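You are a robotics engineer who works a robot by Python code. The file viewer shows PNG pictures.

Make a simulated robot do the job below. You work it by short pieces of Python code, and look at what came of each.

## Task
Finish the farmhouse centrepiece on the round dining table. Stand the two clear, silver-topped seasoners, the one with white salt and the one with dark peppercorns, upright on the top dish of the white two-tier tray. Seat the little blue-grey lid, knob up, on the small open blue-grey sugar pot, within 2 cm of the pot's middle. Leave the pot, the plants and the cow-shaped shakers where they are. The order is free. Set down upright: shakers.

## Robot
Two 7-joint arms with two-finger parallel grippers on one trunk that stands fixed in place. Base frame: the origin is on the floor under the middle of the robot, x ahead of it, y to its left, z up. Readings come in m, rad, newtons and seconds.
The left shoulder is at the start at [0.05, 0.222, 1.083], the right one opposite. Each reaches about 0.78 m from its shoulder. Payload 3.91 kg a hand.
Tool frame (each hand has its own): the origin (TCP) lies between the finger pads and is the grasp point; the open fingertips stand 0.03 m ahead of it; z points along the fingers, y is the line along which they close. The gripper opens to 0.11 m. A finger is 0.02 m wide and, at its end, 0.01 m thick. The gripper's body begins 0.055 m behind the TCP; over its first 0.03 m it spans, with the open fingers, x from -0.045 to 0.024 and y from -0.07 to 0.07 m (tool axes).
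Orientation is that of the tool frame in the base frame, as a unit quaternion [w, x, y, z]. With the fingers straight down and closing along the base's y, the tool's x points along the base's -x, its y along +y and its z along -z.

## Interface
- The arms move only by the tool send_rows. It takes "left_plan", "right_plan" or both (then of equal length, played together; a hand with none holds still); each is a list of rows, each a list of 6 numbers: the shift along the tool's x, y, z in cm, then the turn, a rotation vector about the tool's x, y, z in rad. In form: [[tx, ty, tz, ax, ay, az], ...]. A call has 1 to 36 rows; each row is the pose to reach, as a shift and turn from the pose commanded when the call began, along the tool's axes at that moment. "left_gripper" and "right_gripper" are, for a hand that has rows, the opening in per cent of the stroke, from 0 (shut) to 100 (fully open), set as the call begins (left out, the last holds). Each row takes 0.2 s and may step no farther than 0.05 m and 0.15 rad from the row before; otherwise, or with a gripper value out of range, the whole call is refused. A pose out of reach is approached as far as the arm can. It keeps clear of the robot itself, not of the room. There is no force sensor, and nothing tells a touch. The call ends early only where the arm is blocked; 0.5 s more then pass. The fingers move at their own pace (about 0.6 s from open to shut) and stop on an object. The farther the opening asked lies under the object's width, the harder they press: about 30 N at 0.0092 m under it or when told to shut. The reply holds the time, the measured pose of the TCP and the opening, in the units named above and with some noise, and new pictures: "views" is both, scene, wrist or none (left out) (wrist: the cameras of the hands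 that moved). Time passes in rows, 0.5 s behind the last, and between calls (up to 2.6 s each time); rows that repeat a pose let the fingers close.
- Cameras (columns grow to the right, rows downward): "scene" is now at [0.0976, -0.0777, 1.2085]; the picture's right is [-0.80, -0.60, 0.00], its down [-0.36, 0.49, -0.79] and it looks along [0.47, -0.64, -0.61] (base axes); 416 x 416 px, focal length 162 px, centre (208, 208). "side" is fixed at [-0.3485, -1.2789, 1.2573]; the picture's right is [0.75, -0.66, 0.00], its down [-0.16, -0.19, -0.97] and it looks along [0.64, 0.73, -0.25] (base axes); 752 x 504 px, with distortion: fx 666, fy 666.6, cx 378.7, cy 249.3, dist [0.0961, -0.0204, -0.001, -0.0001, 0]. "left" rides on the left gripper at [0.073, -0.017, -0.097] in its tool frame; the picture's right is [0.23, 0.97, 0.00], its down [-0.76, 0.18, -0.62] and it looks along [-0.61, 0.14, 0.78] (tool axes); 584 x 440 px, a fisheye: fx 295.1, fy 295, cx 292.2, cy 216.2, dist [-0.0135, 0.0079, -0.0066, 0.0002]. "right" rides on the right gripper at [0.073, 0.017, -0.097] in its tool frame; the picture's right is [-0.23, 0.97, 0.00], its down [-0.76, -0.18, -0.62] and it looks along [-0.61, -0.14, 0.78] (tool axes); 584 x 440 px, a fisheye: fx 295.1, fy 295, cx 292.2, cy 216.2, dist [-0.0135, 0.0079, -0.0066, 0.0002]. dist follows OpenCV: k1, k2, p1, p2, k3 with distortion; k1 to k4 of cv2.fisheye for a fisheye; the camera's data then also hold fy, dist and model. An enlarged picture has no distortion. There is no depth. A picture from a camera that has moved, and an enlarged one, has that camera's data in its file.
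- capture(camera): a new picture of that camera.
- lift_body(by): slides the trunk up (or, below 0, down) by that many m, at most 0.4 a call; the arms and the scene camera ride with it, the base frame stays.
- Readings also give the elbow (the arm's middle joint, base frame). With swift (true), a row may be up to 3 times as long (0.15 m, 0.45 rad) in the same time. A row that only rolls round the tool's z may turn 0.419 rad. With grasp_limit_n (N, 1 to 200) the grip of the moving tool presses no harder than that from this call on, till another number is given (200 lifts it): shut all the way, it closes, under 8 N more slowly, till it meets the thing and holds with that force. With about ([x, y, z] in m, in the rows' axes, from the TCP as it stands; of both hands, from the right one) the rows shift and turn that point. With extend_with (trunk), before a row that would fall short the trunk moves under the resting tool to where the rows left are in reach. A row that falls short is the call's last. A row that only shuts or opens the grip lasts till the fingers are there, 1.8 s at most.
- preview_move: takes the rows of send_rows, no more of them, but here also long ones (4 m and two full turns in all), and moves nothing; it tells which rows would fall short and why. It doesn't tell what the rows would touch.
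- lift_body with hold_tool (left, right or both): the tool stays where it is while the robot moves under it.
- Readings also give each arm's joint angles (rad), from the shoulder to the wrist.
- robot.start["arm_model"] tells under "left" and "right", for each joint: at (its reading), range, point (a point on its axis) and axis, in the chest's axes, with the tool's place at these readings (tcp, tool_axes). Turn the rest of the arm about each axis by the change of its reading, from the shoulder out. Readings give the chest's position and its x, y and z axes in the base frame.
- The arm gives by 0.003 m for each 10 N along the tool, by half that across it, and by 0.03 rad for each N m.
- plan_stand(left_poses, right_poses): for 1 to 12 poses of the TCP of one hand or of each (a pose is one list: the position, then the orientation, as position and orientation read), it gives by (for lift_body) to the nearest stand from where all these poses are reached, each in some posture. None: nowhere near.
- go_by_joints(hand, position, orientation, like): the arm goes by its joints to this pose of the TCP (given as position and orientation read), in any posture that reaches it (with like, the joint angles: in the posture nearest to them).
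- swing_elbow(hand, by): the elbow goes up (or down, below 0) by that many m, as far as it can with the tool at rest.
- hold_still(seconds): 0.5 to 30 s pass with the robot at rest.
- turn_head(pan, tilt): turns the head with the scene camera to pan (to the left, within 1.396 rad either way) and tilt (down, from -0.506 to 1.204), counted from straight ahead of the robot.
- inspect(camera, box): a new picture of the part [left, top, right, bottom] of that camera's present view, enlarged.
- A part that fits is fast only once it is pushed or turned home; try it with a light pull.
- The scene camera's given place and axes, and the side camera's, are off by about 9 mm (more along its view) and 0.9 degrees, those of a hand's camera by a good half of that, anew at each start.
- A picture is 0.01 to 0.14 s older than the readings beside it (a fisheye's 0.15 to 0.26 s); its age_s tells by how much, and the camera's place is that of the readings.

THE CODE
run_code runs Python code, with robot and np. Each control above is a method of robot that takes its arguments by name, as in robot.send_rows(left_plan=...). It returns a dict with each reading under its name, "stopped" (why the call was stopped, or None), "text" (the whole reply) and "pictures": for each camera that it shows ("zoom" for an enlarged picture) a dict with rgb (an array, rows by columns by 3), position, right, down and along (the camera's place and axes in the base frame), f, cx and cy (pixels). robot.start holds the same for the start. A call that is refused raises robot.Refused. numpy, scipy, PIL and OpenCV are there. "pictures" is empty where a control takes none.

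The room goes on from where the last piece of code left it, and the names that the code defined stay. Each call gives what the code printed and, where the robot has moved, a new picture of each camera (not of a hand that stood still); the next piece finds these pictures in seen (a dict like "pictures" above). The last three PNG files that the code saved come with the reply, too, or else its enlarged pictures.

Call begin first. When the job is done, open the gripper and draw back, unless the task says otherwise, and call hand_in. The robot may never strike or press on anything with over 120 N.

Request:
begin()

```text
The code runs in /workdir/runs/start0.
time: 0.0
left_position: [0.3994, -0.0592, 1.0847]
left_orientation: [0.0, 0.0, 1.0, 0.0]
left_finger_gap: 0.11
left_joint angles: [1.801, -0.021, -1.197, 1.316, 1.716, -1.979, 1.412]
left_elbow: [0.3366, 0.2, 1.1568]
right_position: [0.327, -0.4253, 1.164]
right_orientation: [0.001, -0.002, 1.0, 0.0]
right_finger_gap: 0.11
right_joint angles: [0.03, 2.119, 0.393, 1.597, -0.972, 1.916, -2.904]
right_elbow: [0.0644, -0.4718, 1.2471]
trunk travel left (down, up): [-0.325, 0.157]
chest position: [0.0004, 0.0004, 1.0831]
chest axes: [[1.0, 0.0, 0.0], [0.0, 1.0, 0.0], [0.0, 0.0, 1.0]]
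head pan, tilt: [-0.934, 0.658]
at 0 s; pictures: scene, right, left, side
```

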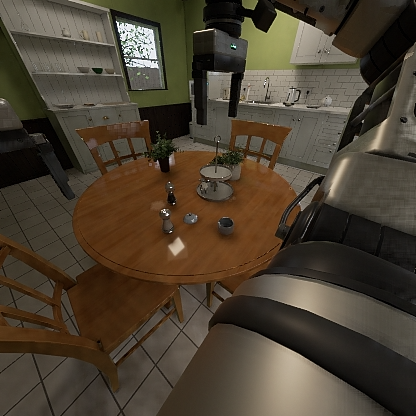

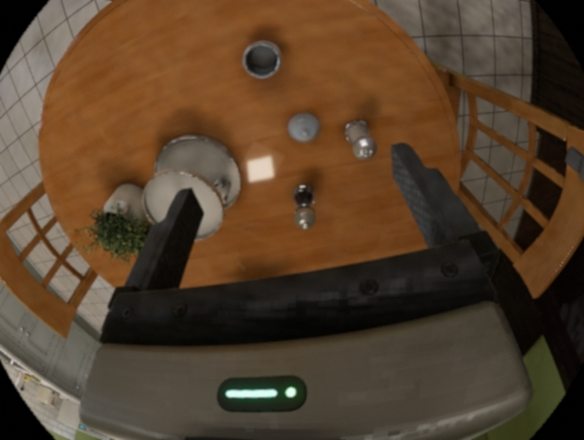

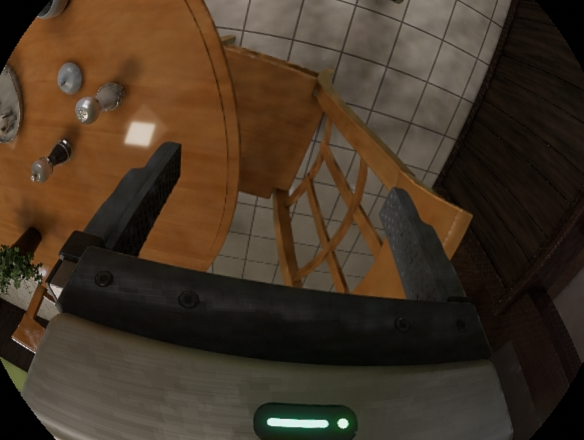

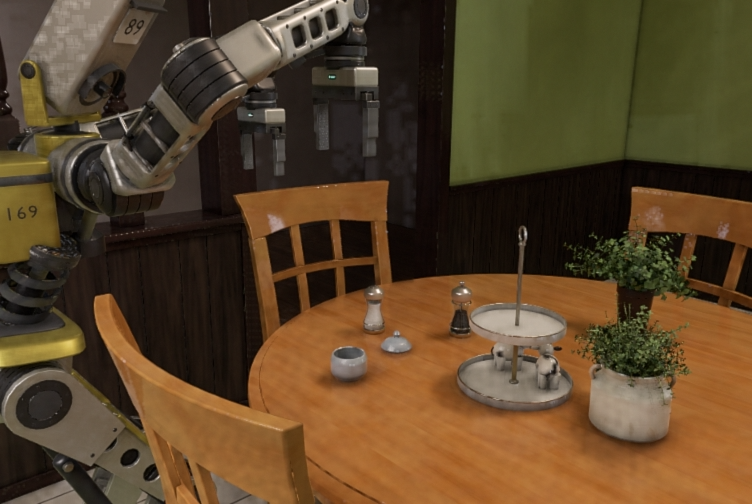

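```python
print(robot.start.keys())
for k,v in robot.start['pictures'].items():
    print(k,{a:(b if a!='rgb' else b.shape) for a,b in v.items()})
print(robot.start['arm_model'])
z1=robot.inspect(camera='side',box=[310,260,500,400])
z2=robot.inspect(camera='side',box=[430,210,620,420])
z3=robot.inspect(camera='scene',box=[140,130,260,250])
for z in (z1,z2,z3):
    print({a:(b if a!='rgb' else b.shape) for a,b in z['pictures']['zoom'].items()})
print(z1['text'])
```

```text
dict_keys(['stopped', 'text', 'time', 'left_position', 'left_orientation', 'left_finger_gap', 'left_joint angles', 'left_elbow', 'right_position', 'right_orientation', 'right_finger_gap', 'right_joint angles', 'right_elbow', 'trunk travel left (down, up)', 'chest position', 'chest axes', 'head pan, tilt', 'pictures', 'arm_model'])
scene {'position': array([ 0.0976, -0.0777,  1.2085]), 'right': array([-0.8035, -0.5953,  0.    ]), 'down': array([-0.3637,  0.491 , -0.7916]), 'along': array([ 0.4712, -0.6361, -0.611 ]), 'f': 162.1, 'cx': 208.0, 'cy': 208.0, 'age_s': 0.093, 'rgb': (416, 416, 3)}
right {'position': array([ 0.255 , -0.4072,  1.2602]), 'right': array([ 0.2278,  0.9738, -0.    ]), 'down': array([ 0.7609, -0.178 ,  0.6239]), 'along': array([ 0.6075, -0.1421, -0.7815]), 'f': 295.1, 'cx': 292.2, 'cy': 216.2, 'fy': 295.0, 'dist': array([-0.0135,  0.0079, -0.0066,  0.0002]), 'model': 'fisheye', 'age_s': 0.169, 'rgb': (440, 584, 3)}
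left {'position': array([ 0.3265, -0.0761,  1.1819]), 'right': array([-2.269e-01,  9.739e-01,  6.000e-04]), 'down': array([0.7616, 0.177 , 0.6234]), 'along': array([ 0.607,  0.142, -0.782]), 'f': 295.1, 'cx': 292.2, 'cy': 216.2, 'fy': 295.0, 'dist': array([-0.0135,  0.0079, -0.0066,  0.0002]), 'model': 'fisheye', 'age_s': 0.179, 'rgb': (440, 584, 3)}
side {'position': array([-0.3485, -1.2789,  1.2573]), 'right': array([ 0.7502, -0.6613,  0.    ]), 'down': array([-0.164 , -0.186 , -0.9688]), 'along': array([ 0.6406,  0.7267, -0.248 ]), 'f': 666.0, 'cx': 378.7, 'cy': 249.3, 'fy': 666.6, 'dist': array([ 0.0961, -0.0204, -0.001 , -0.0001,  0.    ]), 'model': 'radial', 'age_s': 0.094, 'rgb': (504, 752, 3)}
{'left': {'at': [1.80066, -0.02164, -1.19782, 1.3165, 1.71601, -1.97885, 1.41215], 'range': [[-1.15192, 2.96706], [-0.40143, 2.56563], [-2.56563, 2.56563], [0.03491, 2.51327], [-2.86234, 2.86234], [-2.00713, 2.00713], [-3.00197, 3.00197]], 'point': [[0.05, 0.1578, 0.0], [0.05, 0.2222, 0.0], [0.1369, 0.2203, 0.0203], [0.3377, 0.1972, 0.0748], [0.3704, 0.1179, 0.114], [0.3989, -0.0596, 0.1916], [0.3989, -0.0596, 0.1366]], 'axis': [[0.0, -1.0, 0.0], [-0.2278, 0.0, 0.9737], [-0.9735, 0.0217, -0.2278], [0.2045, -0.3643, -0.9086], [-0.1455, 0.9066, -0.3962], [-0.9874, -0.1582, 0.0005], [0.0006, -0.0005, 1.0]], 'slides': [False, False, False, False, False, False, False], 'tcp': [0.3988, -0.0596, 0.0016], 'tool_axes': [[-1.0, -0.0003, 0.0006], [-0.0003, 1.0, 0.0005], [-0.0006, 0.0005, -1.0]]}, 'right': {'at': [0.02932, 2.11935, 0.39235, 1.59733, -0.97145, 1.91672, -2.90423], 'range': [[-1.15192, 2.96706], [-0.40143, 2.56563], [-2.56563, 2.56563], [0.03491, 2.51327], [-2.86234, 2.86234], [-2.00713, 2.00713], [-3.00197, 3.00197]], 'point': [[0.05, -0.1578, 0.0], [0.05, -0.2222, 0.0],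 [0.0486, -0.2984, 0.0465], [0.0637, -0.4722, 0.1622], [0.1481, -0.4687, 0.2041], [0.3272, -0.4252, 0.2705], [0.3272, -0.4252, 0.2155]], 'axis': [[0.0, -1.0, 0.0], [-0.9996, 0.0, -0.0294], [-0.0153, -0.8533, 0.5212], [-0.4054, 0.4818, 0.7769], [0.9141, 0.2219, 0.3393], [-0.236, 0.9718, 0.0003], [0.0002, 0.0003, -1.0]], 'slides': [False, False, False, False, False, False, False], 'tcp': [0.3272, -0.4252, 0.0805], 'tool_axes': [[-1.0, -0.001, -0.0002], [-0.001, 1.0, 0.0003], [0.0002, 0.0003, -1.0]]}}
{'position': array([-0.3485, -1.2789,  1.2573]), 'right': array([ 0.7502, -0.6613,  0.    ]), 'down': array([-0.164 , -0.186 , -0.9688]), 'along': array([ 0.6406,  0.7267, -0.248 ]), 'f': 2408.6, 'cx': 281.3, 'cy': -38.7, 'age_s': 0.094, 'rgb': (503, 752, 3)}
{'position': array([-0.3485, -1.2789,  1.2573]), 'right': array([ 0.7502, -0.6613,  0.    ]), 'down': array([-0.164 , -0.186 , -0.9688]), 'along': array([ 0.6406,  0.7267, -0.248 ]), 'f': 1606.0, 'cx': 27.0, 'cy': 94.5, 'age_s': 0.094, 'rgb': (503, 752, 3)}
{'position': array([ 0.0976, -0.0777,  1.2085]), 'right': array([-0.8035, -0.5953,  0.    ]), 'down': array([-0.3637,  0.491 , -0.7916]), 'along': array([ 0.4712, -0.6361, -0.611 ]), 'f': 562.0, 'cx': 235.7, 'cy': 270.4, 'age_s': 0.093, 'rgb': (416, 416, 3)}
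3.62 times; it has an f, cx and cy of its own
at 0 s; pictures: 002_zoom.png, 003_zoom.png, 004_zoom.png
```

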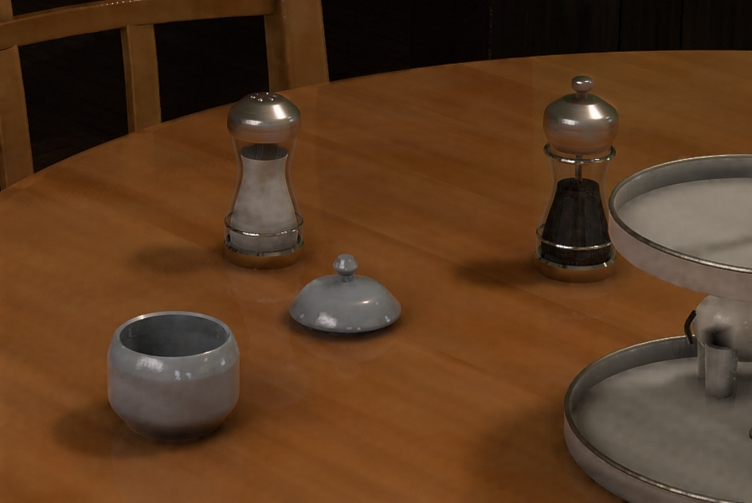

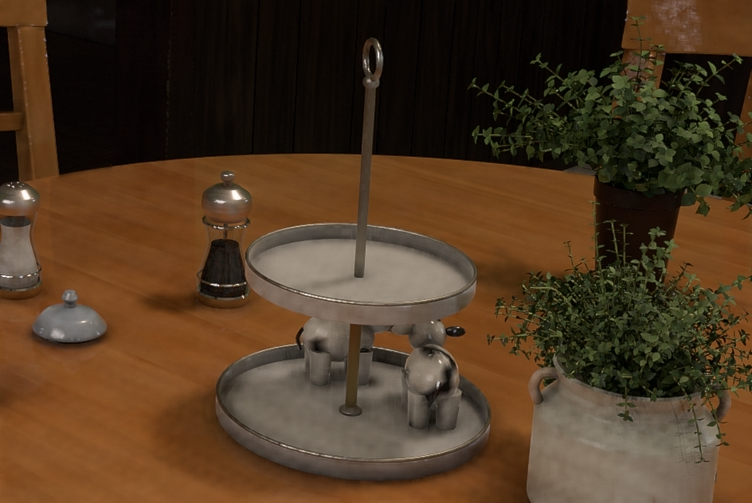

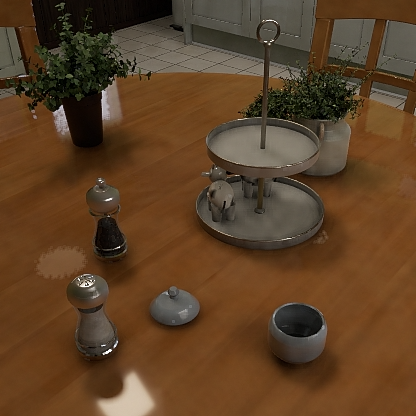

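```python
import cv2
from PIL import Image
from scipy.spatial.transform import Rotation as Rot
def ray(p,u,v):
    f=p['f'];fy=p.get('fy',f);K=np.array([[f,0,p['cx']],[0,fy,p['cy']],[0,0,1.]])
    pt=np.array([[[u,v]]],float)
    m=p.get('model')
    if m=='fisheye': x,y=cv2.fisheye.undistortPoints(pt,K,np.array(p['dist'],float))[0,0]
    elif m=='radial': x,y=cv2.undistortPoints(pt,K,np.array(p['dist'],float))[0,0]
    else: x,y=(u-p['cx'])/f,(v-p['cy'])/fy
    d=x*np.array(p['right'])+y*np.array(p['down'])+np.array(p['along'])
    return np.array(p['position'],float),d/np.linalg.norm(d)
def proj(p,P):
    P=np.atleast_2d(np.array(P,float))-p['position']
    c=np.stack([P@p['right'],P@p['down'],P@p['along']],1)
    f=p['f'];fy=p.get('fy',f);K=np.array([[f,0,p['cx']],[0,fy,p['cy']],[0,0,1.]])
    m=p.get('model')
    if m=='fisheye': o=cv2.fisheye.projectPoints(c[None],np.zeros(3),np.zeros(3),K,np.array(p['dist'],float))[0][0]
    elif m=='radial': o=cv2.projectPoints(c,np.zeros(3),np.zeros(3),K,np.array(p['dist'],float))[0][:,0]
    else: o=np.stack([f*c[:,0]/c[:,2]+p['cx'],fy*c[:,1]/c[:,2]+p['cy']],1)
    return o
def tri(*obs):
    A=np.zeros((3,3));b=np.zeros(3);R=[ray(*o) for o in obs]
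    for o,d in R:
        M=np.eye(3)-np.outer(d,d);A+=M;b+=M@o
    X=np.linalg.solve(A,b)
    return X.round(4),[round(float(np.linalg.norm(np.cross(X-o,d))),4) for o,d in R]
def onz(p,u,v,z):
    o,d=ray(p,u,v);return (o+d*(z-o[2])/d[2]).round(4)
Z1,Z2,Z3=[z['pictures']['zoom'] for z in (z1,z2,z3)]
Z4=robot.inspect(camera='right',box=[220,20,400,240])['pictures']['zoom']
Z5=robot.inspect(camera='right',box=[100,110,270,260])['pictures']['zoom']
Z6=robot.inspect(camera='left',box=[0,40,160,200])['pictures']['zoom']
for z in (Z4,Z5,Z6): print({a:(b if a!='rgb' else b.shape) for a,b in z.items()})
```

```text
{'position': array([ 0.255 , -0.4072,  1.2602]), 'right': array([ 0.2278,  0.9738, -0.    ]), 'down': array([ 0.7609, -0.178 ,  0.6239]), 'along': array([ 0.6075, -0.1421, -0.7815]), 'f': 632.1, 'cx': 240.4, 'cy': 530.1, 'age_s': 0.169, 'rgb': (584, 584, 3)}
{'position': array([ 0.255 , -0.4072,  1.2602]), 'right': array([ 0.2278,  0.9738, -0.    ]), 'down': array([ 0.7609, -0.178 ,  0.6239]), 'along': array([ 0.6075, -0.1421, -0.7815]), 'f': 791.7, 'cx': 643.6, 'cy': 399.8, 'age_s': 0.169, 'rgb': (584, 584, 3)}
{'position': array([ 0.3265, -0.0761,  1.1819]), 'right': array([-2.269e-01,  9.739e-01,  6.000e-04]), 'down': array([0.7616, 0.177 , 0.6234]), 'along': array([ 0.607,  0.142, -0.782]), 'f': 280.0, 'cx': 600.3, 'cy': 600.3, 'age_s': 0.179, 'rgb': (584, 584, 3)}
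at 0 s; pictures: 005_zoom.png, 006_zoom.png, 007_zoom.png
```

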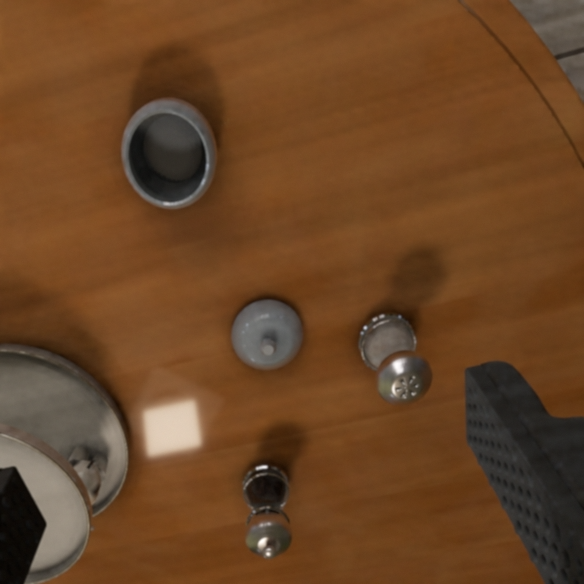

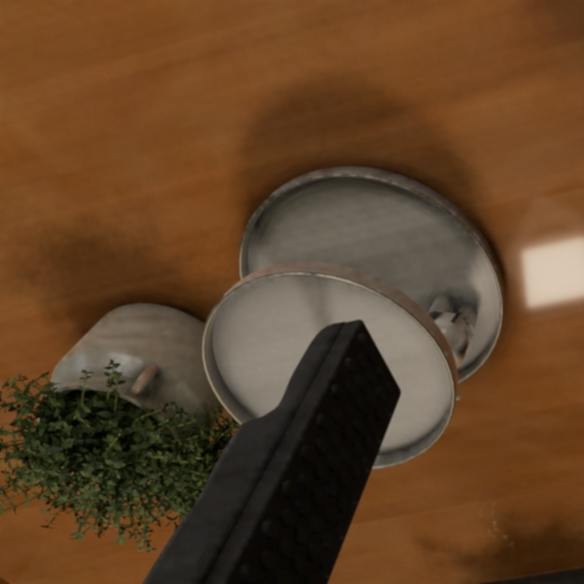

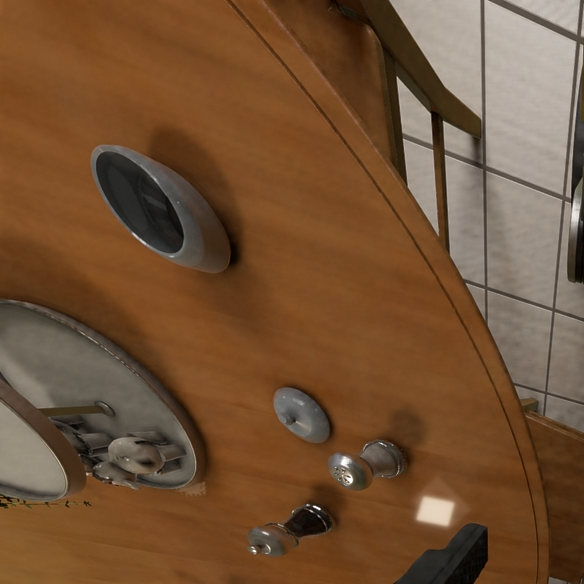

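```python
print('lid knob',tri((Z1,345,264),(Z3,173,292),(Z4,268,346),(Z6,284,419)))
print('salt top',tri((Z1,264,97),(Z3,87,280),(Z4,405,386),(Z6,342,475)))
print('pepper knob',tri((Z1,582,84),(Z3,100,183),(Z4,268,548),(Z6,255,549)))
print('pot rim',tri((Z1,174,335),(Z3,298,320),(Z4,169,156),(Z6,138,201)))
print('post base low',tri((Z2,350,410),(Z3,260,211),(Z6,104,408)))
print('post at top dish',tri((Z2,359,276),(Z3,263,147)))
print('post ring',tri((Z2,372,60),(Z3,268,31)))
print('salt base',tri((Z1,264,255),(Z3,98,346)))
print('pep base',tri((Z1,575,268),(Z3,111,251)))
```

```text
lid knob (array([ 0.4463, -0.4281,  0.7974]), [0.0012, 0.002, 0.0023, 0.0033])
salt top (array([ 0.4715, -0.3367,  0.8595]), [0.0024, 0.0037, 0.0048, 0.0054])
pepper knob (array([ 0.5857, -0.4604,  0.8726]), [0.002, 0.006, 0.005, 0.0053])
pot rim (array([ 0.3042, -0.4631,  0.809 ]), [0.0014, 0.0016, 0.0028, 0.0029])
post base low (array([ 0.4911, -0.6627,  0.7713]), [0.0012, 0.0047, 0.0051])
post at top dish (array([ 0.4877, -0.6673,  0.8739]), [0.0012, 0.0012])
post ring (array([ 0.4869, -0.6687,  1.0231]), [0.0015, 0.0015])
salt base (array([ 0.4725, -0.3351,  0.771 ]), [0.0021, 0.0021])
pep base (array([ 0.5863, -0.4632,  0.7731]), [0.0035, 0.0035])
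at 0 s; pictures: none, as the robot has not moved
```

```python
from scipy.optimize import least_squares
from scipy.spatial.transform import Slerp
def q2R(q): return Rot.from_quat([q[1],q[2],q[3],q[0]]).as_matrix()
def R2q(R):
    x,y,z,w=Rot.from_matrix(R).as_quat();return [float(w),float(x),float(y),float(z)]
AM=robot.start['arm_model']
last=dict(robot.start)
def fk(h,q,chest=None):
    m=AM[h];R=np.eye(3);t=np.zeros(3);pts=[]
    for i in range(7):
        p=np.array(m['point'][i]);a=np.array(m['axis'][i]);a=a/np.linalg.norm(a)
        pts.append(R@p+t)
        Ri=Rot.from_rotvec(a*(q[i]-m['at'][i])).as_matrix()
        t=R@(p-Ri@p)+t;R=R@Ri
    c=np.array(last['chest position'] if chest is None else chest)
    return R@np.array(m['tcp'])+t+c, R@np.array(m['tool_axes']).T, np.array(pts)+c
def ik(h,P,R,q0,chest=None,w=0.01):
    rg=np.array(AM[h]['range']);q0=np.clip(q0,rg[:,0]+.021,rg[:,1]-.021)
    def f(q):
        p,r,_=fk(h,q,chest)
        return np.r_[(p-P)*10,Rot.from_matrix(r@R.T).as_rotvec()*2,w*(q-q0)]
    s=least_squares(f,q0,bounds=(rg[:,0]+.02,rg[:,1]-.02))
    return s.x.round(3),np.linalg.norm(s.fun[:6]).round(4)
def Rtool(az,tilt):
    # fingers point to azimuth az (deg), tilted by tilt from straight down; camera (tool +x) on the far/top side
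    a=np.radians(az);t=np.radians(tilt);d=np.array([np.cos(a),np.sin(a),0]);up=np.array([0,0,1.])
    z=d*np.sin(t)-up*np.cos(t);x=d*np.cos(t)+up*np.sin(t);y=np.cross(z,x)
    return np.stack([x,y,z],1)
cmd={h:(np.array(last[h+'_position'],float),q2R(last[h+'_orientation'])) for h in('left','right')}
def upd(r):
    for k,v in r.items():
        if k not in('pictures',): last[k]=v
def mkrows(h,way,step=0.03,astep=0.12,ease=True):
    P0,R0=cmd[h];rows=[];Pa,Ra=P0,R0
    for (Pb,Rb) in way:
        Pb=np.array(Pb,float);rv=Rot.from_matrix(Ra.T@Rb).as_rotvec()
        n=int(max(1,np.ceil(np.linalg.norm(Pb-Pa)/step),np.ceil(np.linalg.norm(rv)/astep)))
        ss=list(np.arange(1,n+1)/n)
        if ease and n>=2: ss=[0.4/n]+ss[:-1]+[1-0.4/n,1.0]
        for s in ss:
            P=Pa+(Pb-Pa)*s;R=Ra@Rot.from_rotvec(rv*s).as_matrix();rows.append((P,R))
        Pa,Ra=Pb,Rb
    return rows
def rel(h,rows):
    P0,R0=cmd[h]
    return [[float(v) for v in np.r_[R0.T@(P-P0)*100,Rot.from_matrix(R0.T@R).as_rotvec()]] for P,R in rows]
def state(h):
    P=np.array(last[h+'_position']);R=q2R(last[h+'_orientation'])
    print(h,'t',last['time'],'P',P,'err mm',((P-cmd[h][0])*1000).round(1),'rot err',Rot.from_matrix(R@cmd[h][1].T).as_rotvec().round(3),'gap',last[h+'_finger_gap'],'q',last[h+'_joint angles'],'elbow',last[h+'_elbow'],'stopped',last['stopped'])
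def move(h,way,grip=None,step=0.03,astep=0.12,hold=1,**kw):
    rows=mkrows(h,way,step,astep);rows+= [rows[-1]]*hold
    for i in range(0,len(rows),36):
        ch=rows[i:i+36];a={h+'_plan':rel(h,ch)}
        if grip is not None:a[h+'_gripper']=grip
        r=robot.send_rows(**a,**kw);upd(r);cmd[h]=ch[-1]
        if r['stopped']:
            print('STOPPED',r['text']);cmd[h]=(np.array(r[h+'_position']),q2R(r[h+'_orientation']));state(h);raise RuntimeError('stopped')
    state(h);return r
def prev(h,way):
    return robot.preview_move(**{h+'_plan':rel(h,way)})['text']
def zoom(cam,box): return robot.inspect(camera=cam,box=[int(b) for b in box])['pictures']['zoom']
def cap(cam): return robot.capture(camera=cam)['pictures'][cam]
def save(p,name): Image.fromarray(p['rgb'] if isinstance(p,dict) else p).save(name)
q0=np.array(last['right_joint angles']);q0[6]=0
for nm,P,az,t in [('salt',(0.472,-0.336,0.84),-20,45),('pep',(0.586,-0.461,0.84),-30,45),('dishA',(0.448,-0.667,0.955),0,45),('dishB',(0.5,-0.63,0.955),-105,45),('dishB2',(0.5,-0.63,0.955),-90,45),('lid',(0.446,-0.428,0.82),-30,0),('pot',(0.304,-0.463,0.87),-30,0)]:
    q,e=ik('right',np.array(P),Rtool(az,t),q0);print(nm,q,e,fk('right',q)[2][3].round(3))
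S=robot.start['pictures']
print('chair near', tri((S['side'],303,425),(S['scene'],293,247)))
print('chair left',onz(S['side'],236,195,0.97),onz(S['side'],388,181,0.97), tri((S['side'],388,181),(S['left'],472,214)),tri((S['side'],236,195),(S['left'],328,72)))
print(prev('right',[(np.array([0.33,-0.425,1.16]),Rtool(90,0))]))
print(prev('right',[(np.array([0.33,-0.425,1.16]),Rtool(-90,0))]))
```

```text
salt [-1.132  2.066  0.627  2.117 -2.624  1.014  1.858] 0.0003 [ 0.195 -0.478  1.133]
pep [-1.132  2.328  0.422  1.444 -2.23   0.563  1.727] 0.0005 [ 0.249 -0.433  1.156]
dishA [-0.086  1.479  0.259  1.122 -1.334  0.996 -0.571] 0.0001 [ 0.068 -0.519  1.059]
dishB [-1.13   2.509  0.177  0.761 -1.277  1.266  1.752] 0.0001 [ 0.278 -0.395  1.169]
dishB2 [-0.959  2.374  0.236  1.053 -1.555  1.13   1.735] 0.0002 [ 0.24  -0.425  1.192]
lid [-0.946  2.218  0.323  1.52  -1.069  0.925  0.714] 0.0001 [ 0.211 -0.455  1.176]
pot [ 0.069  2.042 -0.525  1.998 -1.266  1.002  0.717] 0.0002 [ 0.059 -0.492  1.21 ]
chair near (array([ 0.1064, -0.555 ,  0.7716]), [0.0345, 0.0345])
chair left [0.4886 0.217  0.97  ] [0.9404 0.1425 0.97  ] (array([ 0.4468, -0.1689,  1.1099]), [0.1659, 0.1659]) (array([ 0.3462, -0.0481,  1.0207]), [0.0052, 0.0052])
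every row is in reach
right hand would fall short: row 1 (row 1: joint 6, 7 at its end (1 is at the shoulder); short by 0.004 m and 1.379 rad; another posture of the arm reaches the last pose; with extend_with the robot looks for a place from which the rows are in reach)
at 0 s; pictures: scene, side
```

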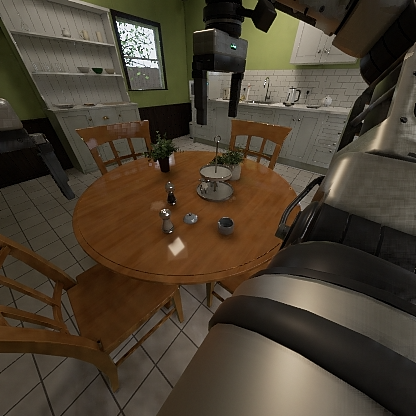

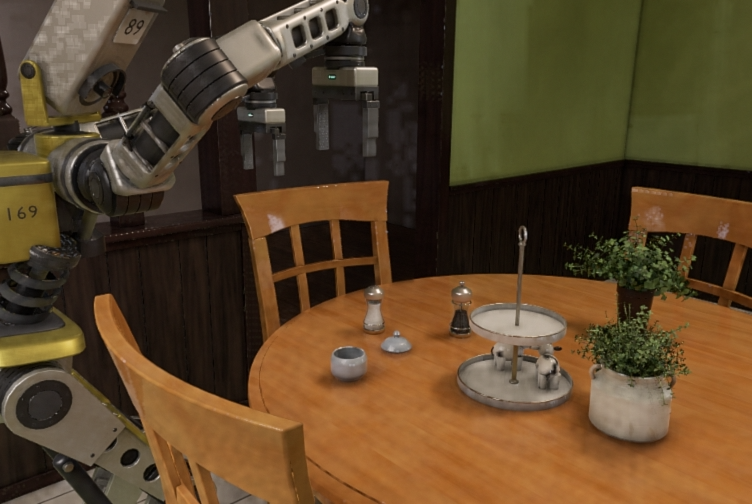

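```python
print('near chair top',onz(S['side'],100,295,0.97),onz(S['side'],303,425,0.97))
V=[]
def shot(h='right'):
    r=robot.capture(camera=h);upd(r);p=r['pictures'][h]
    p['tcp']=np.array(cmd[h][0]);p['R']=cmd[h][1].copy();p['mP']=np.array(last[h+'_position']);p['mR']=q2R(last[h+'_orientation'])
    V.append(p);return p
move('right',[((0.36,-0.43,1.0),Rtool(180,0))],hold=2);save(shot(),'a0.png')
move('right',[((0.44,-0.42,1.0),Rtool(90,0))],hold=2);save(shot(),'a1.png')
move('right',[((0.47,-0.42,1.0),Rtool(0,20))],hold=2);save(shot(),'a2.png')
```

```text
near chair top [-0.0548 -0.375   0.97  ] [-0.0547 -0.8478  0.97  ]
right t 2.2 P [ 0.3585 -0.4294  0.999 ] err mm [-1.5  0.6 -1. ] rot err [-0.    -0.002  0.004] gap 0.11 q [-0.11, 1.888, 0.225, 1.838, -1.236, 1.588, -2.819] elbow [0.0801, -0.502, 1.1778] stopped None
right t 5.9 P [ 0.4394 -0.4211  0.9988] err mm [-0.6 -1.1 -1.2] rot err [ 0.004  0.004 -0.001] gap 0.11 q [-0.482, 2.279, 0.262, 1.527, -0.915, 1.323, -1.431] elbow [0.1548, -0.445, 1.2505] stopped None
right t 9.6 P [ 0.4697 -0.421   0.999 ] err mm [-0.3 -1.  -1. ] rot err [-0.001 -0.003 -0.006] gap 0.11 q [-0.314, 2.342, 0.017, 1.696, -0.888, 0.838, 0.141] elbow [0.1328, -0.4321, 1.2744] stopped None
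at 10 s; pictures: scene, right, side, a0.png, a1.png, a2.png
```

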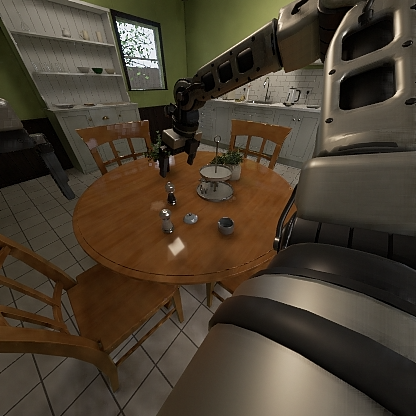

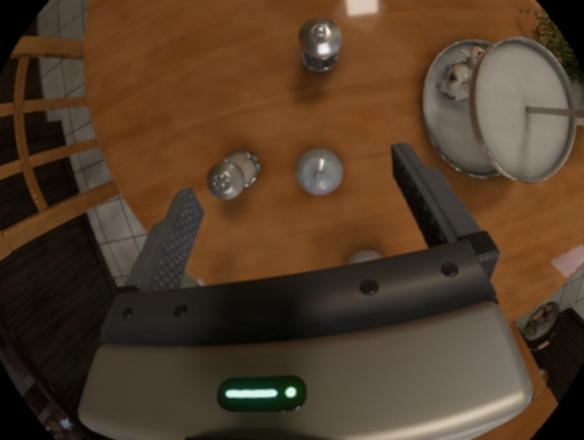

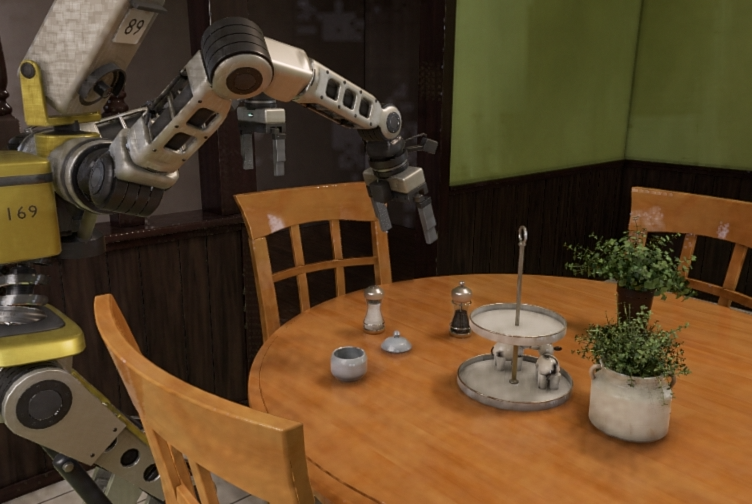

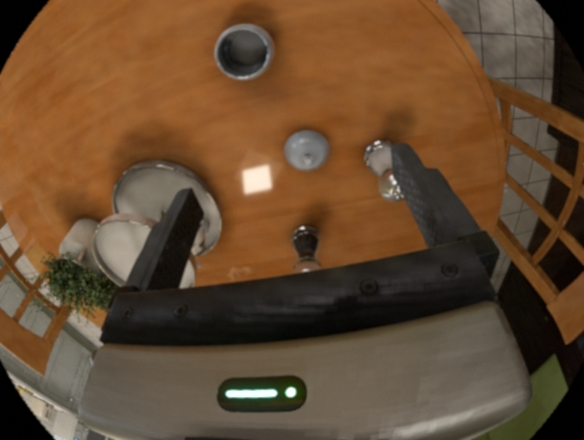

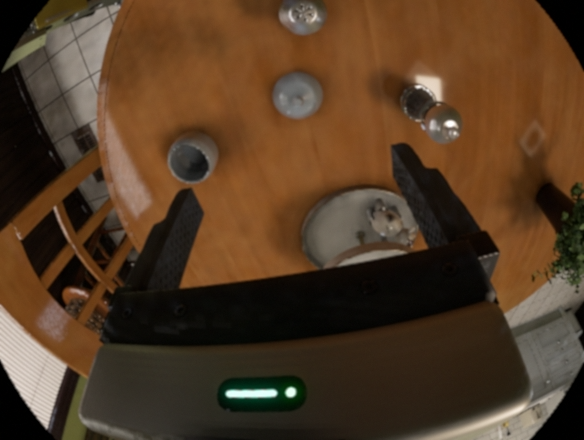

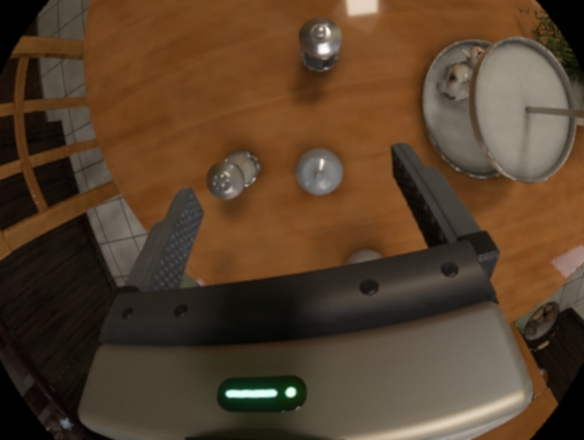

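```python
move('right',[((0.46,-0.42,0.98),Rtool(-30,40))],hold=2);save(shot(),'a0.png')
move('right',[((0.36,-0.46,0.96),Rtool(-40,35))],hold=2);save(shot(),'a1.png')
move('right',[((0.42,-0.57,1.05),Rtool(-50,45))],hold=2);save(shot(),'a2.png')
```

```text
right t 11.7 P [ 0.4611 -0.4215  0.9798] err mm [ 1.1 -1.5 -0.2] rot err [ 0.     0.005 -0.   ] gap 0.11 q [-0.262, 2.363, -0.047, 2.053, -1.848, 0.695, 1.531] elbow [0.124, -0.4312, 1.2838] stopped None
right t 13.4 P [ 0.3594 -0.4591  0.9582] err mm [-0.6  0.9 -1.8] rot err [-0.003  0.001 -0.005] gap 0.11 q [0.127, 2.285, -0.436, 2.274, -1.885, 0.792, 1.562] elbow [0.0421, -0.4515, 1.275] stopped None
right t 15.5 P [ 0.4197 -0.5711  1.0495] err mm [-0.3 -1.1 -0.5] rot err [-0.002  0.003  0.002] gap 0.11 q [0.045, 2.297, -0.325, 1.834, -1.714, 0.82, 1.325] elbow [0.0582, -0.4491, 1.2748] stopped None
at 16 s; pictures: scene, right, side, a0.png, a1.png, a2.png
```

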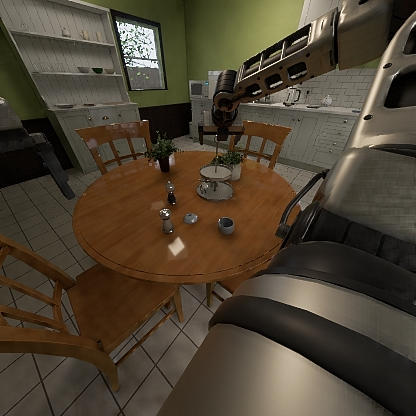

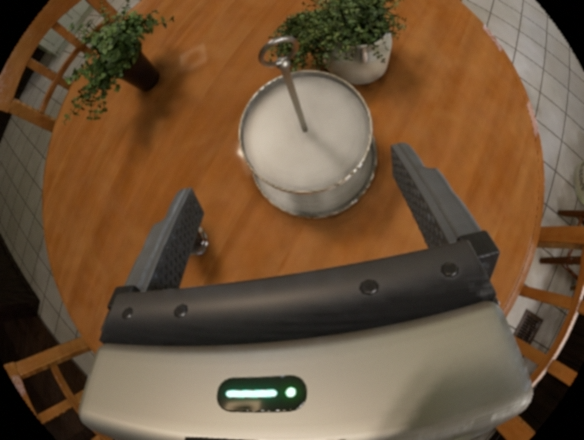

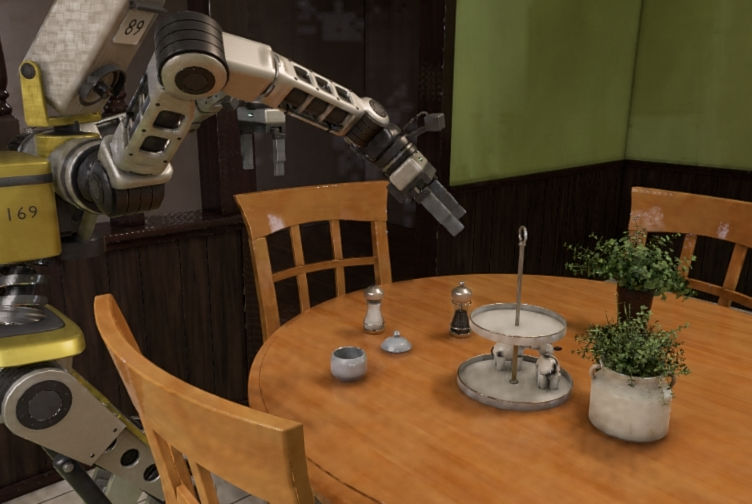

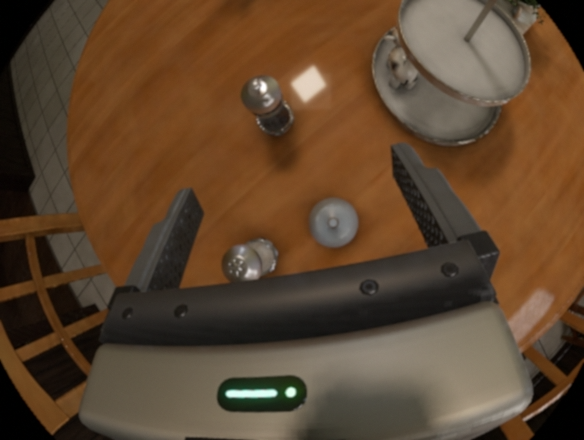

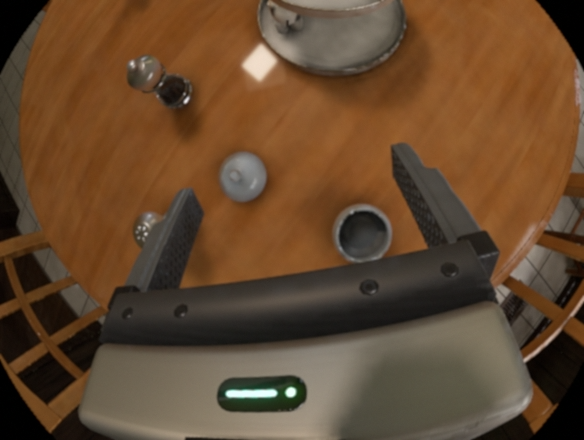

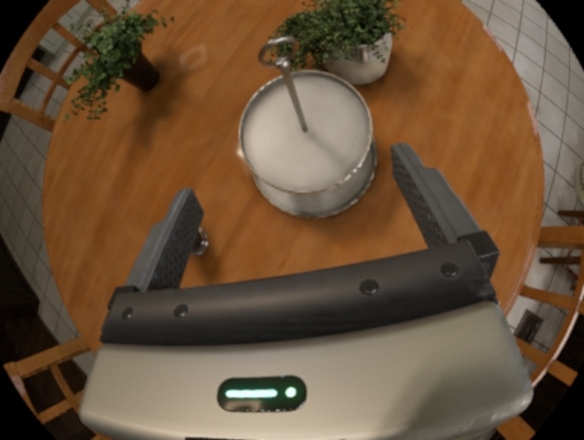

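```python
from PIL import ImageDraw
L={'lid':(0.4463,-0.4281,0.7974),'salt':(0.4715,-0.3367,0.8595),'pep':(0.5857,-0.4604,0.8726),'pot':(0.3042,-0.4631,0.809),'post':(0.4877,-0.6673,0.8739)}
def crop(p,u,v,h=32,s=4,lab=''):
    u0,v0=int(round(u))-h,int(round(v))-h
    im=Image.fromarray(p['rgb']).crop((u0,v0,u0+2*h,v0+2*h)).resize((2*h*s,2*h*s),Image.BICUBIC)
    d=ImageDraw.Draw(im);d.text((2,2),f'{lab} {u0},{v0}',fill=(255,255,0))
    return im,(u0,v0)
ORG={}
for n,ks in enumerate([(0,1),(2,3),(4,5)]):
    M=Image.new('RGB',(256*5,512))
    for i,k in enumerate(ks):
        for j,(nm,P) in enumerate(L.items()):
            u,v=proj(V[k],P)[0]
            im,o=crop(V[k],u,v,lab=f'{k} {nm}');ORG[k,nm]=(o[0]-j*64,o[1]-i*64);M.paste(im,(j*256,i*256))
    M.save(f'm{n}.png')
print({a:b for a,b in V[0].items() if a!='rgb'})
```

```text
{'position': array([ 0.2872, -0.4115,  1.097 ]), 'right': array([0.2264, 0.974 , 0.0011]), 'down': array([ 0.7617, -0.1778,  0.6231]), 'along': array([ 0.6071, -0.1402, -0.7822]), 'f': 295.1, 'cx': 292.2, 'cy': 216.2, 'fy': 295.0, 'dist': array([-0.0135,  0.0079, -0.0066,  0.0002]), 'model': 'fisheye', 'age_s': 0.193, 'tcp': array([ 0.36, -0.43,  1.  ]), 'R': array([[-1.00000000e+00,  1.22518887e-16,  6.20232889e-20],
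       [ 1.22118274e-16,  1.00000000e+00, -9.73707892e-22],
       [ 8.28372644e-20, -8.02153872e-22, -1.00000000e+00]]), 'mP': array([ 0.3585, -0.4294,  0.999 ]), 'mR': array([[-9.99990e-01, -3.99998e-03,  1.99999e-03],
       [-3.99998e-03,  9.99992e-01,  3.99998e-06],
       [-1.99999e-03, -3.99998e-06, -9.99998e-01]])}
at 16 s; pictures: m0.png, m1.png, m2.png
```

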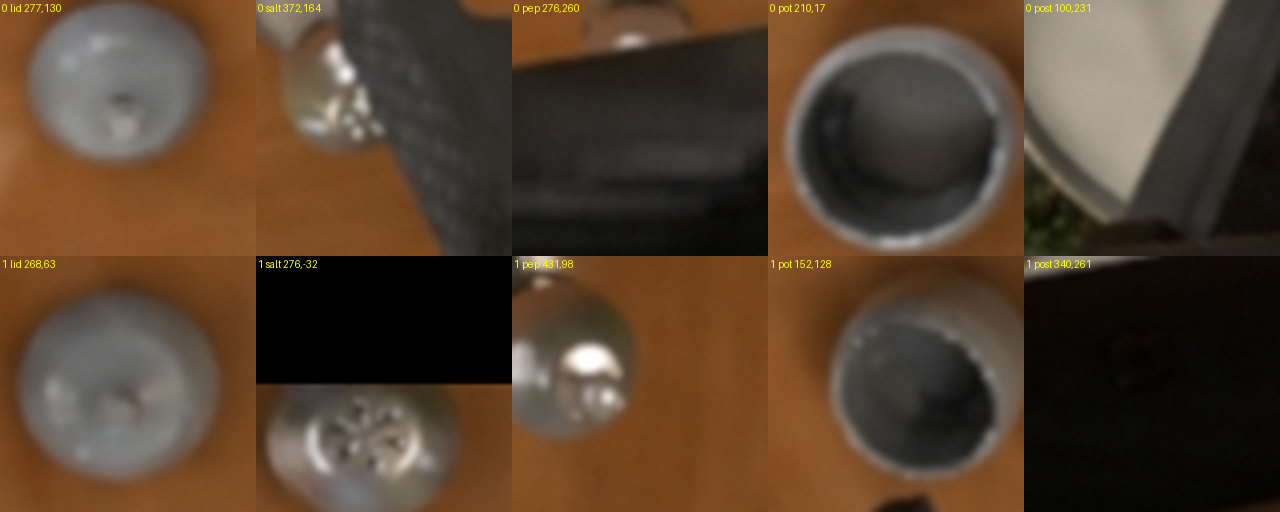

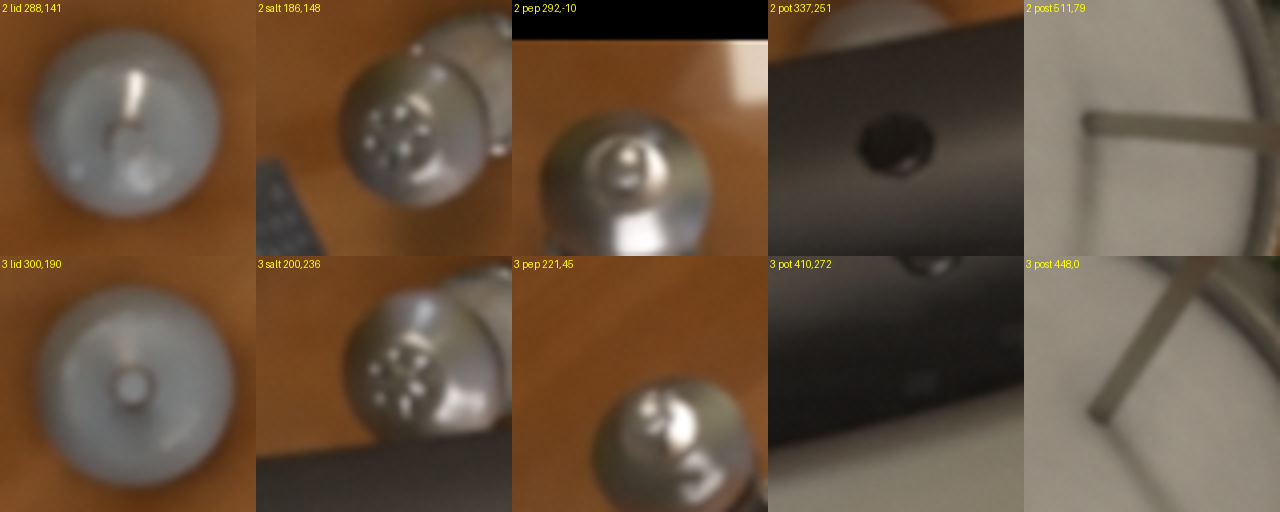

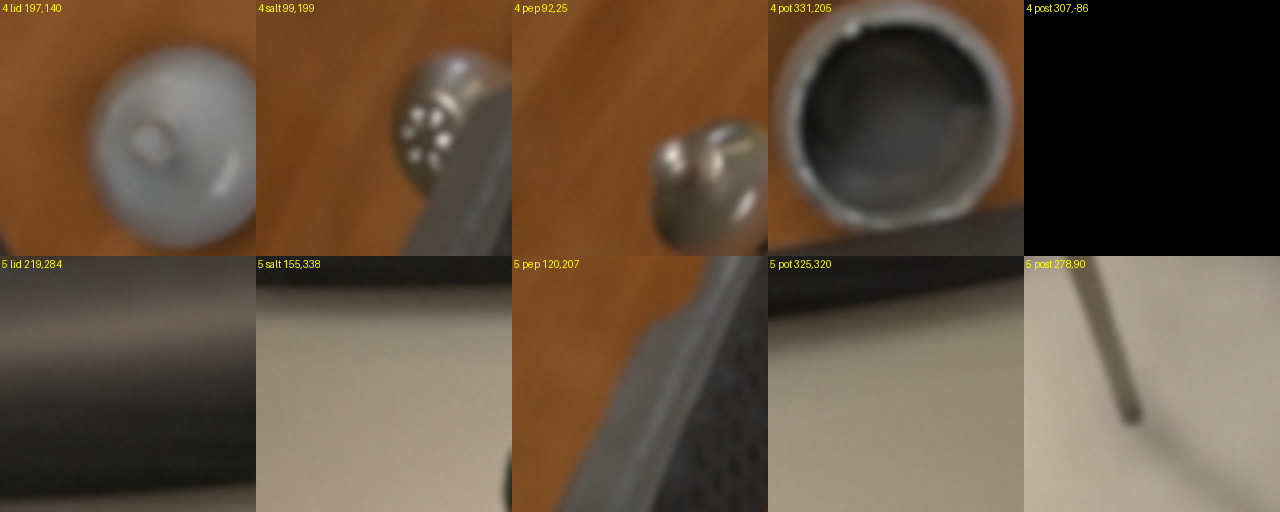

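```python
mo={(0,'lid'):(123,119),(0,'pot'):(897,141),(1,'lid'):(119,408),(1,'salt'):(364,440),(1,'pep'):(598,398),(1,'pot'):(914,395),
(2,'lid'):(127,142),(2,'salt'):(396,133),(2,'pep'):(626,166),(2,'post'):(1091,123),(3,'lid'):(131,387),(3,'salt'):(402,379),(3,'pep'):(657,412),(3,'post'):(1101,413),
(4,'lid'):(151,143),(4,'salt'):(429,135),(4,'pep'):(672,160),(4,'pot'):(895,120),(5,'post'):(1132,416)}
OBS=[('right',V[k],nm,ORG[k,nm][0]+x/4,ORG[k,nm][1]+y/4) for (k,nm),(x,y) in mo.items()]
OBS+=[('right',Z4,'lid',268,346),('right',Z4,'salt',405,386),('right',Z4,'pep',268,548),('right',Z4,'pot',169,158),
('side',Z1,'lid',345,264),('side',Z1,'salt',264,97),('side',Z1,'pep',582,84),('side',Z1,'pot',174,335),('side',Z2,'post',359,275),('side',Z2,'ring',372,60),('side',Z2,'low',350,410),
('scene',Z3,'lid',173,292),('scene',Z3,'salt',87,280),('scene',Z3,'pep',100,183),('scene',Z3,'pot',298,320),('scene',Z3,'post',263,147),('scene',Z3,'ring',268,31),('scene',Z3,'low',260,211),
('left',Z6,'lid',284,419),('left',Z6,'salt',342,475),('left',Z6,'pep',255,549),('left',Z6,'pot',138,201),('left',Z6,'low',104,408),('right',V[5],'ring',279,51)]
L.update(ring=(0.4869,-0.6687,1.0231),low=(0.4911,-0.6627,0.7713))
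CAMS=['right','left','side','scene'];CAL={c:np.zeros(6) for c in CAMS}
def corr(p,c):
    if isinstance(c,str):c=CAL[c]
    R=np.stack([p['right'],p['down'],p['along']],1);q=dict(p)
    q['position']=np.array(p['position'])+R@c[:3];R2=R@Rot.from_rotvec(c[3:]).as_matrix()
    q['right'],q['down'],q['along']=R2.T;return q
def ba():
    names=list(L)
    def f(x,pr=False):
        C={c:x[6*i:6*i+6] for i,c in enumerate(CAMS)};X={n:x[24+3*i:27+3*i] for i,n in enumerate(names)};r=[]
        for c,p,n,u,v in OBS:
            q=corr(p,C[c]);o,d=ray(q,u,v);e=np.cross(X[n]-o,d);r+=list(e/0.001)
            if pr:print(c,n,round(np.linalg.norm(e)*1000,1),end='; ')
        for c in CAMS:
            s=0.55 if c in('left','right') else 1
            r+=list(C[c][:3]/(0.006*s))+list(C[c][3:]/(0.01*s))
        return np.array(r)
    s=least_squares(f,np.r_[np.concatenate([CAL[c] for c in CAMS]),np.concatenate([L[n] for n in names])]);f(s.x,True);print()
    sd=np.sqrt(np.diag(np.linalg.inv(s.jac.T@s.jac)))
    for i,c in enumerate(CAMS):CAL[c]=s.x[6*i:6*i+6];print(c,CAL[c].round(4),sd[6*i:6*i+6].round(4))
    for i,n in enumerate(names):L[n]=s.x[24+3*i:27+3*i];print(n,L[n].round(4),sd[24+3*i:27+3*i].round(4))
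ba()
def zat(cam,P,size):
    p=corr(cap(cam),cam);u,v=proj(p,P)[0];d=np.linalg.norm(np.array(P)-p['position']);h=max(size/d*p['f']/2,8)
    H,W=p['rgb'].shape[:2];a=W/H if cam=='side' else 1
    return corr(zoom(cam,[max(0,u-h*a),max(0,v-h),min(W,u+h*a),min(H,v+h)]),cam)
Ys=zat('side',(0.472,-0.336,0.81),0.15);Yp=zat('side',(0.586,-0.46,0.82),0.15);Yl=zat('side',(0.38,-0.445,0.79),0.14)
for y in(Ys,Yp,Yl):print(y['f'],y['cx'],y['cy'])
```

```text
right lid 1.2; right pot 1.6; right lid 1.3; right salt 2.6; right pep 1.5; right pot 1.2; right lid 0.6; right salt 2.1; right pep 1.5; right post 0.8; right lid 0.3; right salt 0.6; right pep 1.5; right post 0.5; right lid 0.7; right salt 0.8; right pep 0.7; right pot 0.9; right post 1.2; right lid 0.1; right salt 0.3; right pep 0.9; right pot 0.5; side lid 0.4; side salt 0.7; side pep 0.3; side pot 0.5; side post 0.3; side ring 0.3; side low 0.3; scene lid 0.9; scene salt 0.7; scene pep 0.8; scene pot 0.7; scene post 1.1; scene ring 0.4; scene low 0.2; left lid 1.3; left salt 0.9; left pep 0.6; left pot 1.0; left low 0.1; right ring 0.5; 
right [ 0.0017 -0.0015 -0.0131 -0.0038 -0.0048  0.0041] [0.001  0.001  0.0012 0.0026 0.0027 0.0028]
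left [-0.0026 -0.0027 -0.0007 -0.0006 -0.0016  0.0013] [0.002  0.002  0.0022 0.004  0.0037 0.0034]
side [-0.0022  0.0001  0.0004 -0.0047  0.0015  0.0002] [0.0046 0.0045 0.0041 0.0037 0.0037 0.0047]
scene [ 0.003   0.0004  0.0088 -0.0077 -0.0043 -0.0182] [0.0032 0.0032 0.0026 0.0047 0.0048 0.0037]
lid [ 0.4439 -0.4291  0.7932] [0.0005 0.0004 0.0015]
salt [ 0.47   -0.337   0.8552] [0.0006 0.0006 0.0014]
pep [ 0.5858 -0.4618  0.8677] [0.0009 0.0006 0.0015]
pot [ 0.3016 -0.4647  0.8054] [0.0005 0.0006 0.0015]
post [ 0.4911 -0.6638  0.8664] [0.0008 0.001  0.0016]
ring [ 0.4914 -0.6646  1.0153] [0.0012 0.0013 0.0016]
low [ 0.4901 -0.6633  0.7668] [0.0011 0.0013 0.0018]
4474.6 407.3 -138.6
4411.6 -160.8 -123.0
4323.5 393.5 -370.6
at 16 s; pictures: 026_zoom.png, 028_zoom.png, 030_zoom.png
```

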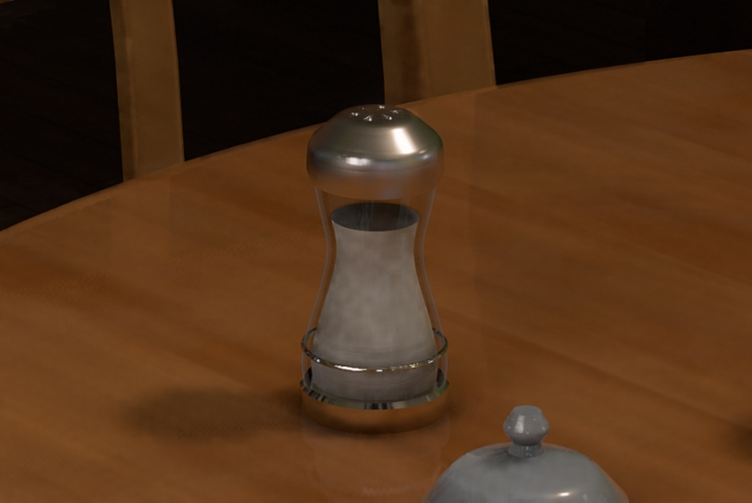

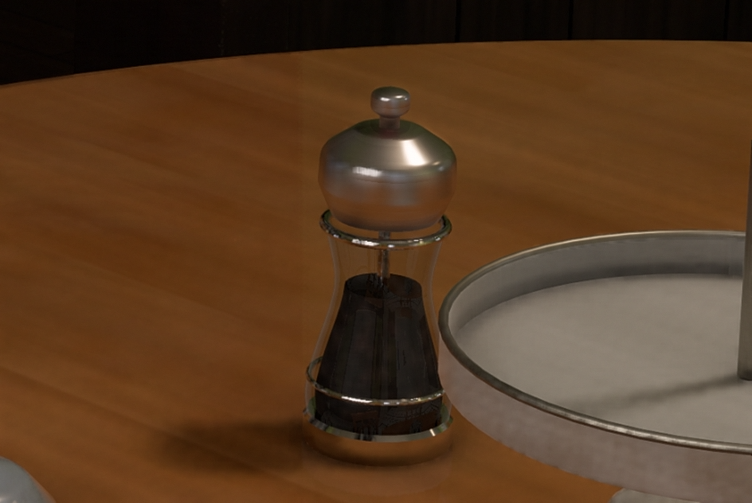

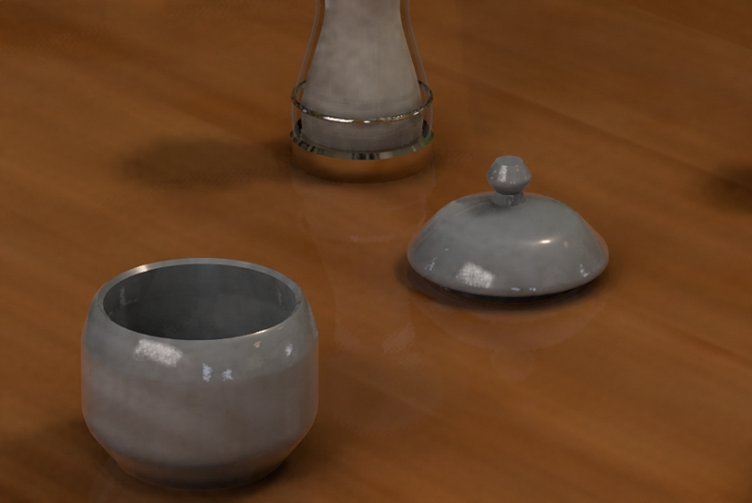

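```python
def tool_pts(p,pts): return p['mP']+np.array(pts)@p['mR'].T
def overlay(p,sets,box=None,s=3):
    H,W=p['rgb'].shape[:2];box=box or (0,0,W,H)
    im=Image.fromarray(p['rgb']).crop(box).resize(((box[2]-box[0])*s,(box[3]-box[1])*s),Image.BICUBIC);d=ImageDraw.Draw(im)
    for q,P,col in sets:
        for u,v in proj(q,P):
            x,y=(u-box[0])*s,(v-box[1])*s;d.ellipse([x-1.5,y-1.5,x+1.5,y+1.5],fill=col)
    return im
p=V[4];tips=[(x,y,0.03) for x in(-.01,.01) for y in(-.065,-.055,.055,.065)]
overlay(p,[(p,tool_pts(p,tips),'red'),(corr(p,'right'),tool_pts(p,tips),'lime')],(130,120,470,280),3).save('a0.png')
def onaxis(p,u,v,xy):
    # point on the vertical plane through xy facing the camera: returns lateral offset and height
    o,d=ray(p,u,v);n=np.r_[np.array(xy[:2])-o[:2],0];n/=np.linalg.norm(n);t=(np.r_[xy[:2],0]-o)@n/(d@n);X=o+t*d
    return round(float(np.cross(X-np.r_[xy[:2],X[2]],n)[2]),4),round(float(X[2]),4)
print('salt');[print(k,onaxis(Ys,*a,L['salt']),onaxis(Ys,*b,L['salt'])) for k,a,b in [('head',(306,162),(444,163)),('headlow',(315,183),(436,185)),('waist',(325,250),(426,250)),('ring',(301,348),(448,348)),('base',(300,406),(451,406))]]
print('pep');[print(k,onaxis(Yp,*a,L['pep']),onaxis(Yp,*b,L['pep'])) for k,a,b in [('knob',(371,101),(410,101)),('head',(319,170),(457,172)),('ring',(320,222),(452,226)),('waist',(333,285),(433,288)),('base',(302,440),(454,440))]]
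print('lid');[print(k,onaxis(Yl,*a,L['lid']),onaxis(Yl,*b,L['lid'])) for k,a,b in [('knobtop',(495,161),(523,161)),('knob',(486,177),(531,177)),('neck',(493,200),(524,200)),('rim',(407,255),(609,255))]]
print('pot');[print(k,onaxis(Yl,*a,L['pot']),onaxis(Yl,*b,L['pot'])) for k,a,b in [('in',(103,301),(296,301)),('out',(94,301),(304,301)),('belly',(81,360),(318,360))]]
def front(p,u,v,xy,r):
    c=np.array(xy[:2]);n=c-p['position'][:2];n/=np.linalg.norm(n);return onaxis(p,u,v,c-n*r)
print('salt bottom',front(Ys,375,434,L['salt'],0.022),'pep bottom',front(Yp,378,466,L['pep'],0.023),'lid rim front',front(Yl,508,297,L['lid'],0.028),'pot front rim',front(Yl,200,341,L['pot'],0.0245),'pot back rim',front(Yl,200,263,L['pot'],-0.0245))
print('dish',onaxis(Z2c:=corr(Z2,'side'),246,262,L['post']),onaxis(Z2c,477,272,L['post']),front(Z2c,362,305,L['post'],0.076),front(Z2c,362,225,L['post'],-0.076))
print('ring top',onaxis(Z2c,372,37,L['post']))
```

```text
salt
head (-0.021, 0.8404) (0.0194, 0.84)
headlow (-0.0184, 0.8339) (0.0171, 0.8332)
waist (-0.0156, 0.8131) (0.0142, 0.813)
ring (-0.0228, 0.7824) (0.0208, 0.7823)
base (-0.0232, 0.764) (0.0217, 0.7639)
pep
knob (-0.0053, 0.868) (0.006, 0.8685)
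head (-0.0198, 0.8462) (0.0204, 0.8473)
ring (-0.0191, 0.8301) (0.0195, 0.8306)
waist (-0.0147, 0.8106) (0.0146, 0.811)
base (-0.0225, 0.7611) (0.0224, 0.7635)
lid
knobtop (-0.0037, 0.7964) (0.0044, 0.7965)
knob (-0.0062, 0.7915) (0.0067, 0.7916)
neck (-0.0042, 0.7844) (0.0047, 0.7845)
rim (-0.0289, 0.7671) (0.0294, 0.7678)
pot
in (-0.025, 0.8062) (0.025, 0.8051)
out (-0.0273, 0.8062) (0.027, 0.8051)
belly (-0.031, 0.7898) (0.0306, 0.7885)
salt bottom (-0.0009, 0.7639) pep bottom (0.0002, 0.7634) lid rim front (0.0003, 0.7665) pot front rim (-0.0, 0.8053) pot back rim (0.0002, 0.8059)
dish (-0.0758, 0.8692) (0.0764, 0.8745) (0.003, 0.8748) (0.0003, 0.8757)
ring top (-0.0001, 1.0303)
at 16 s; pictures: a0.png
```

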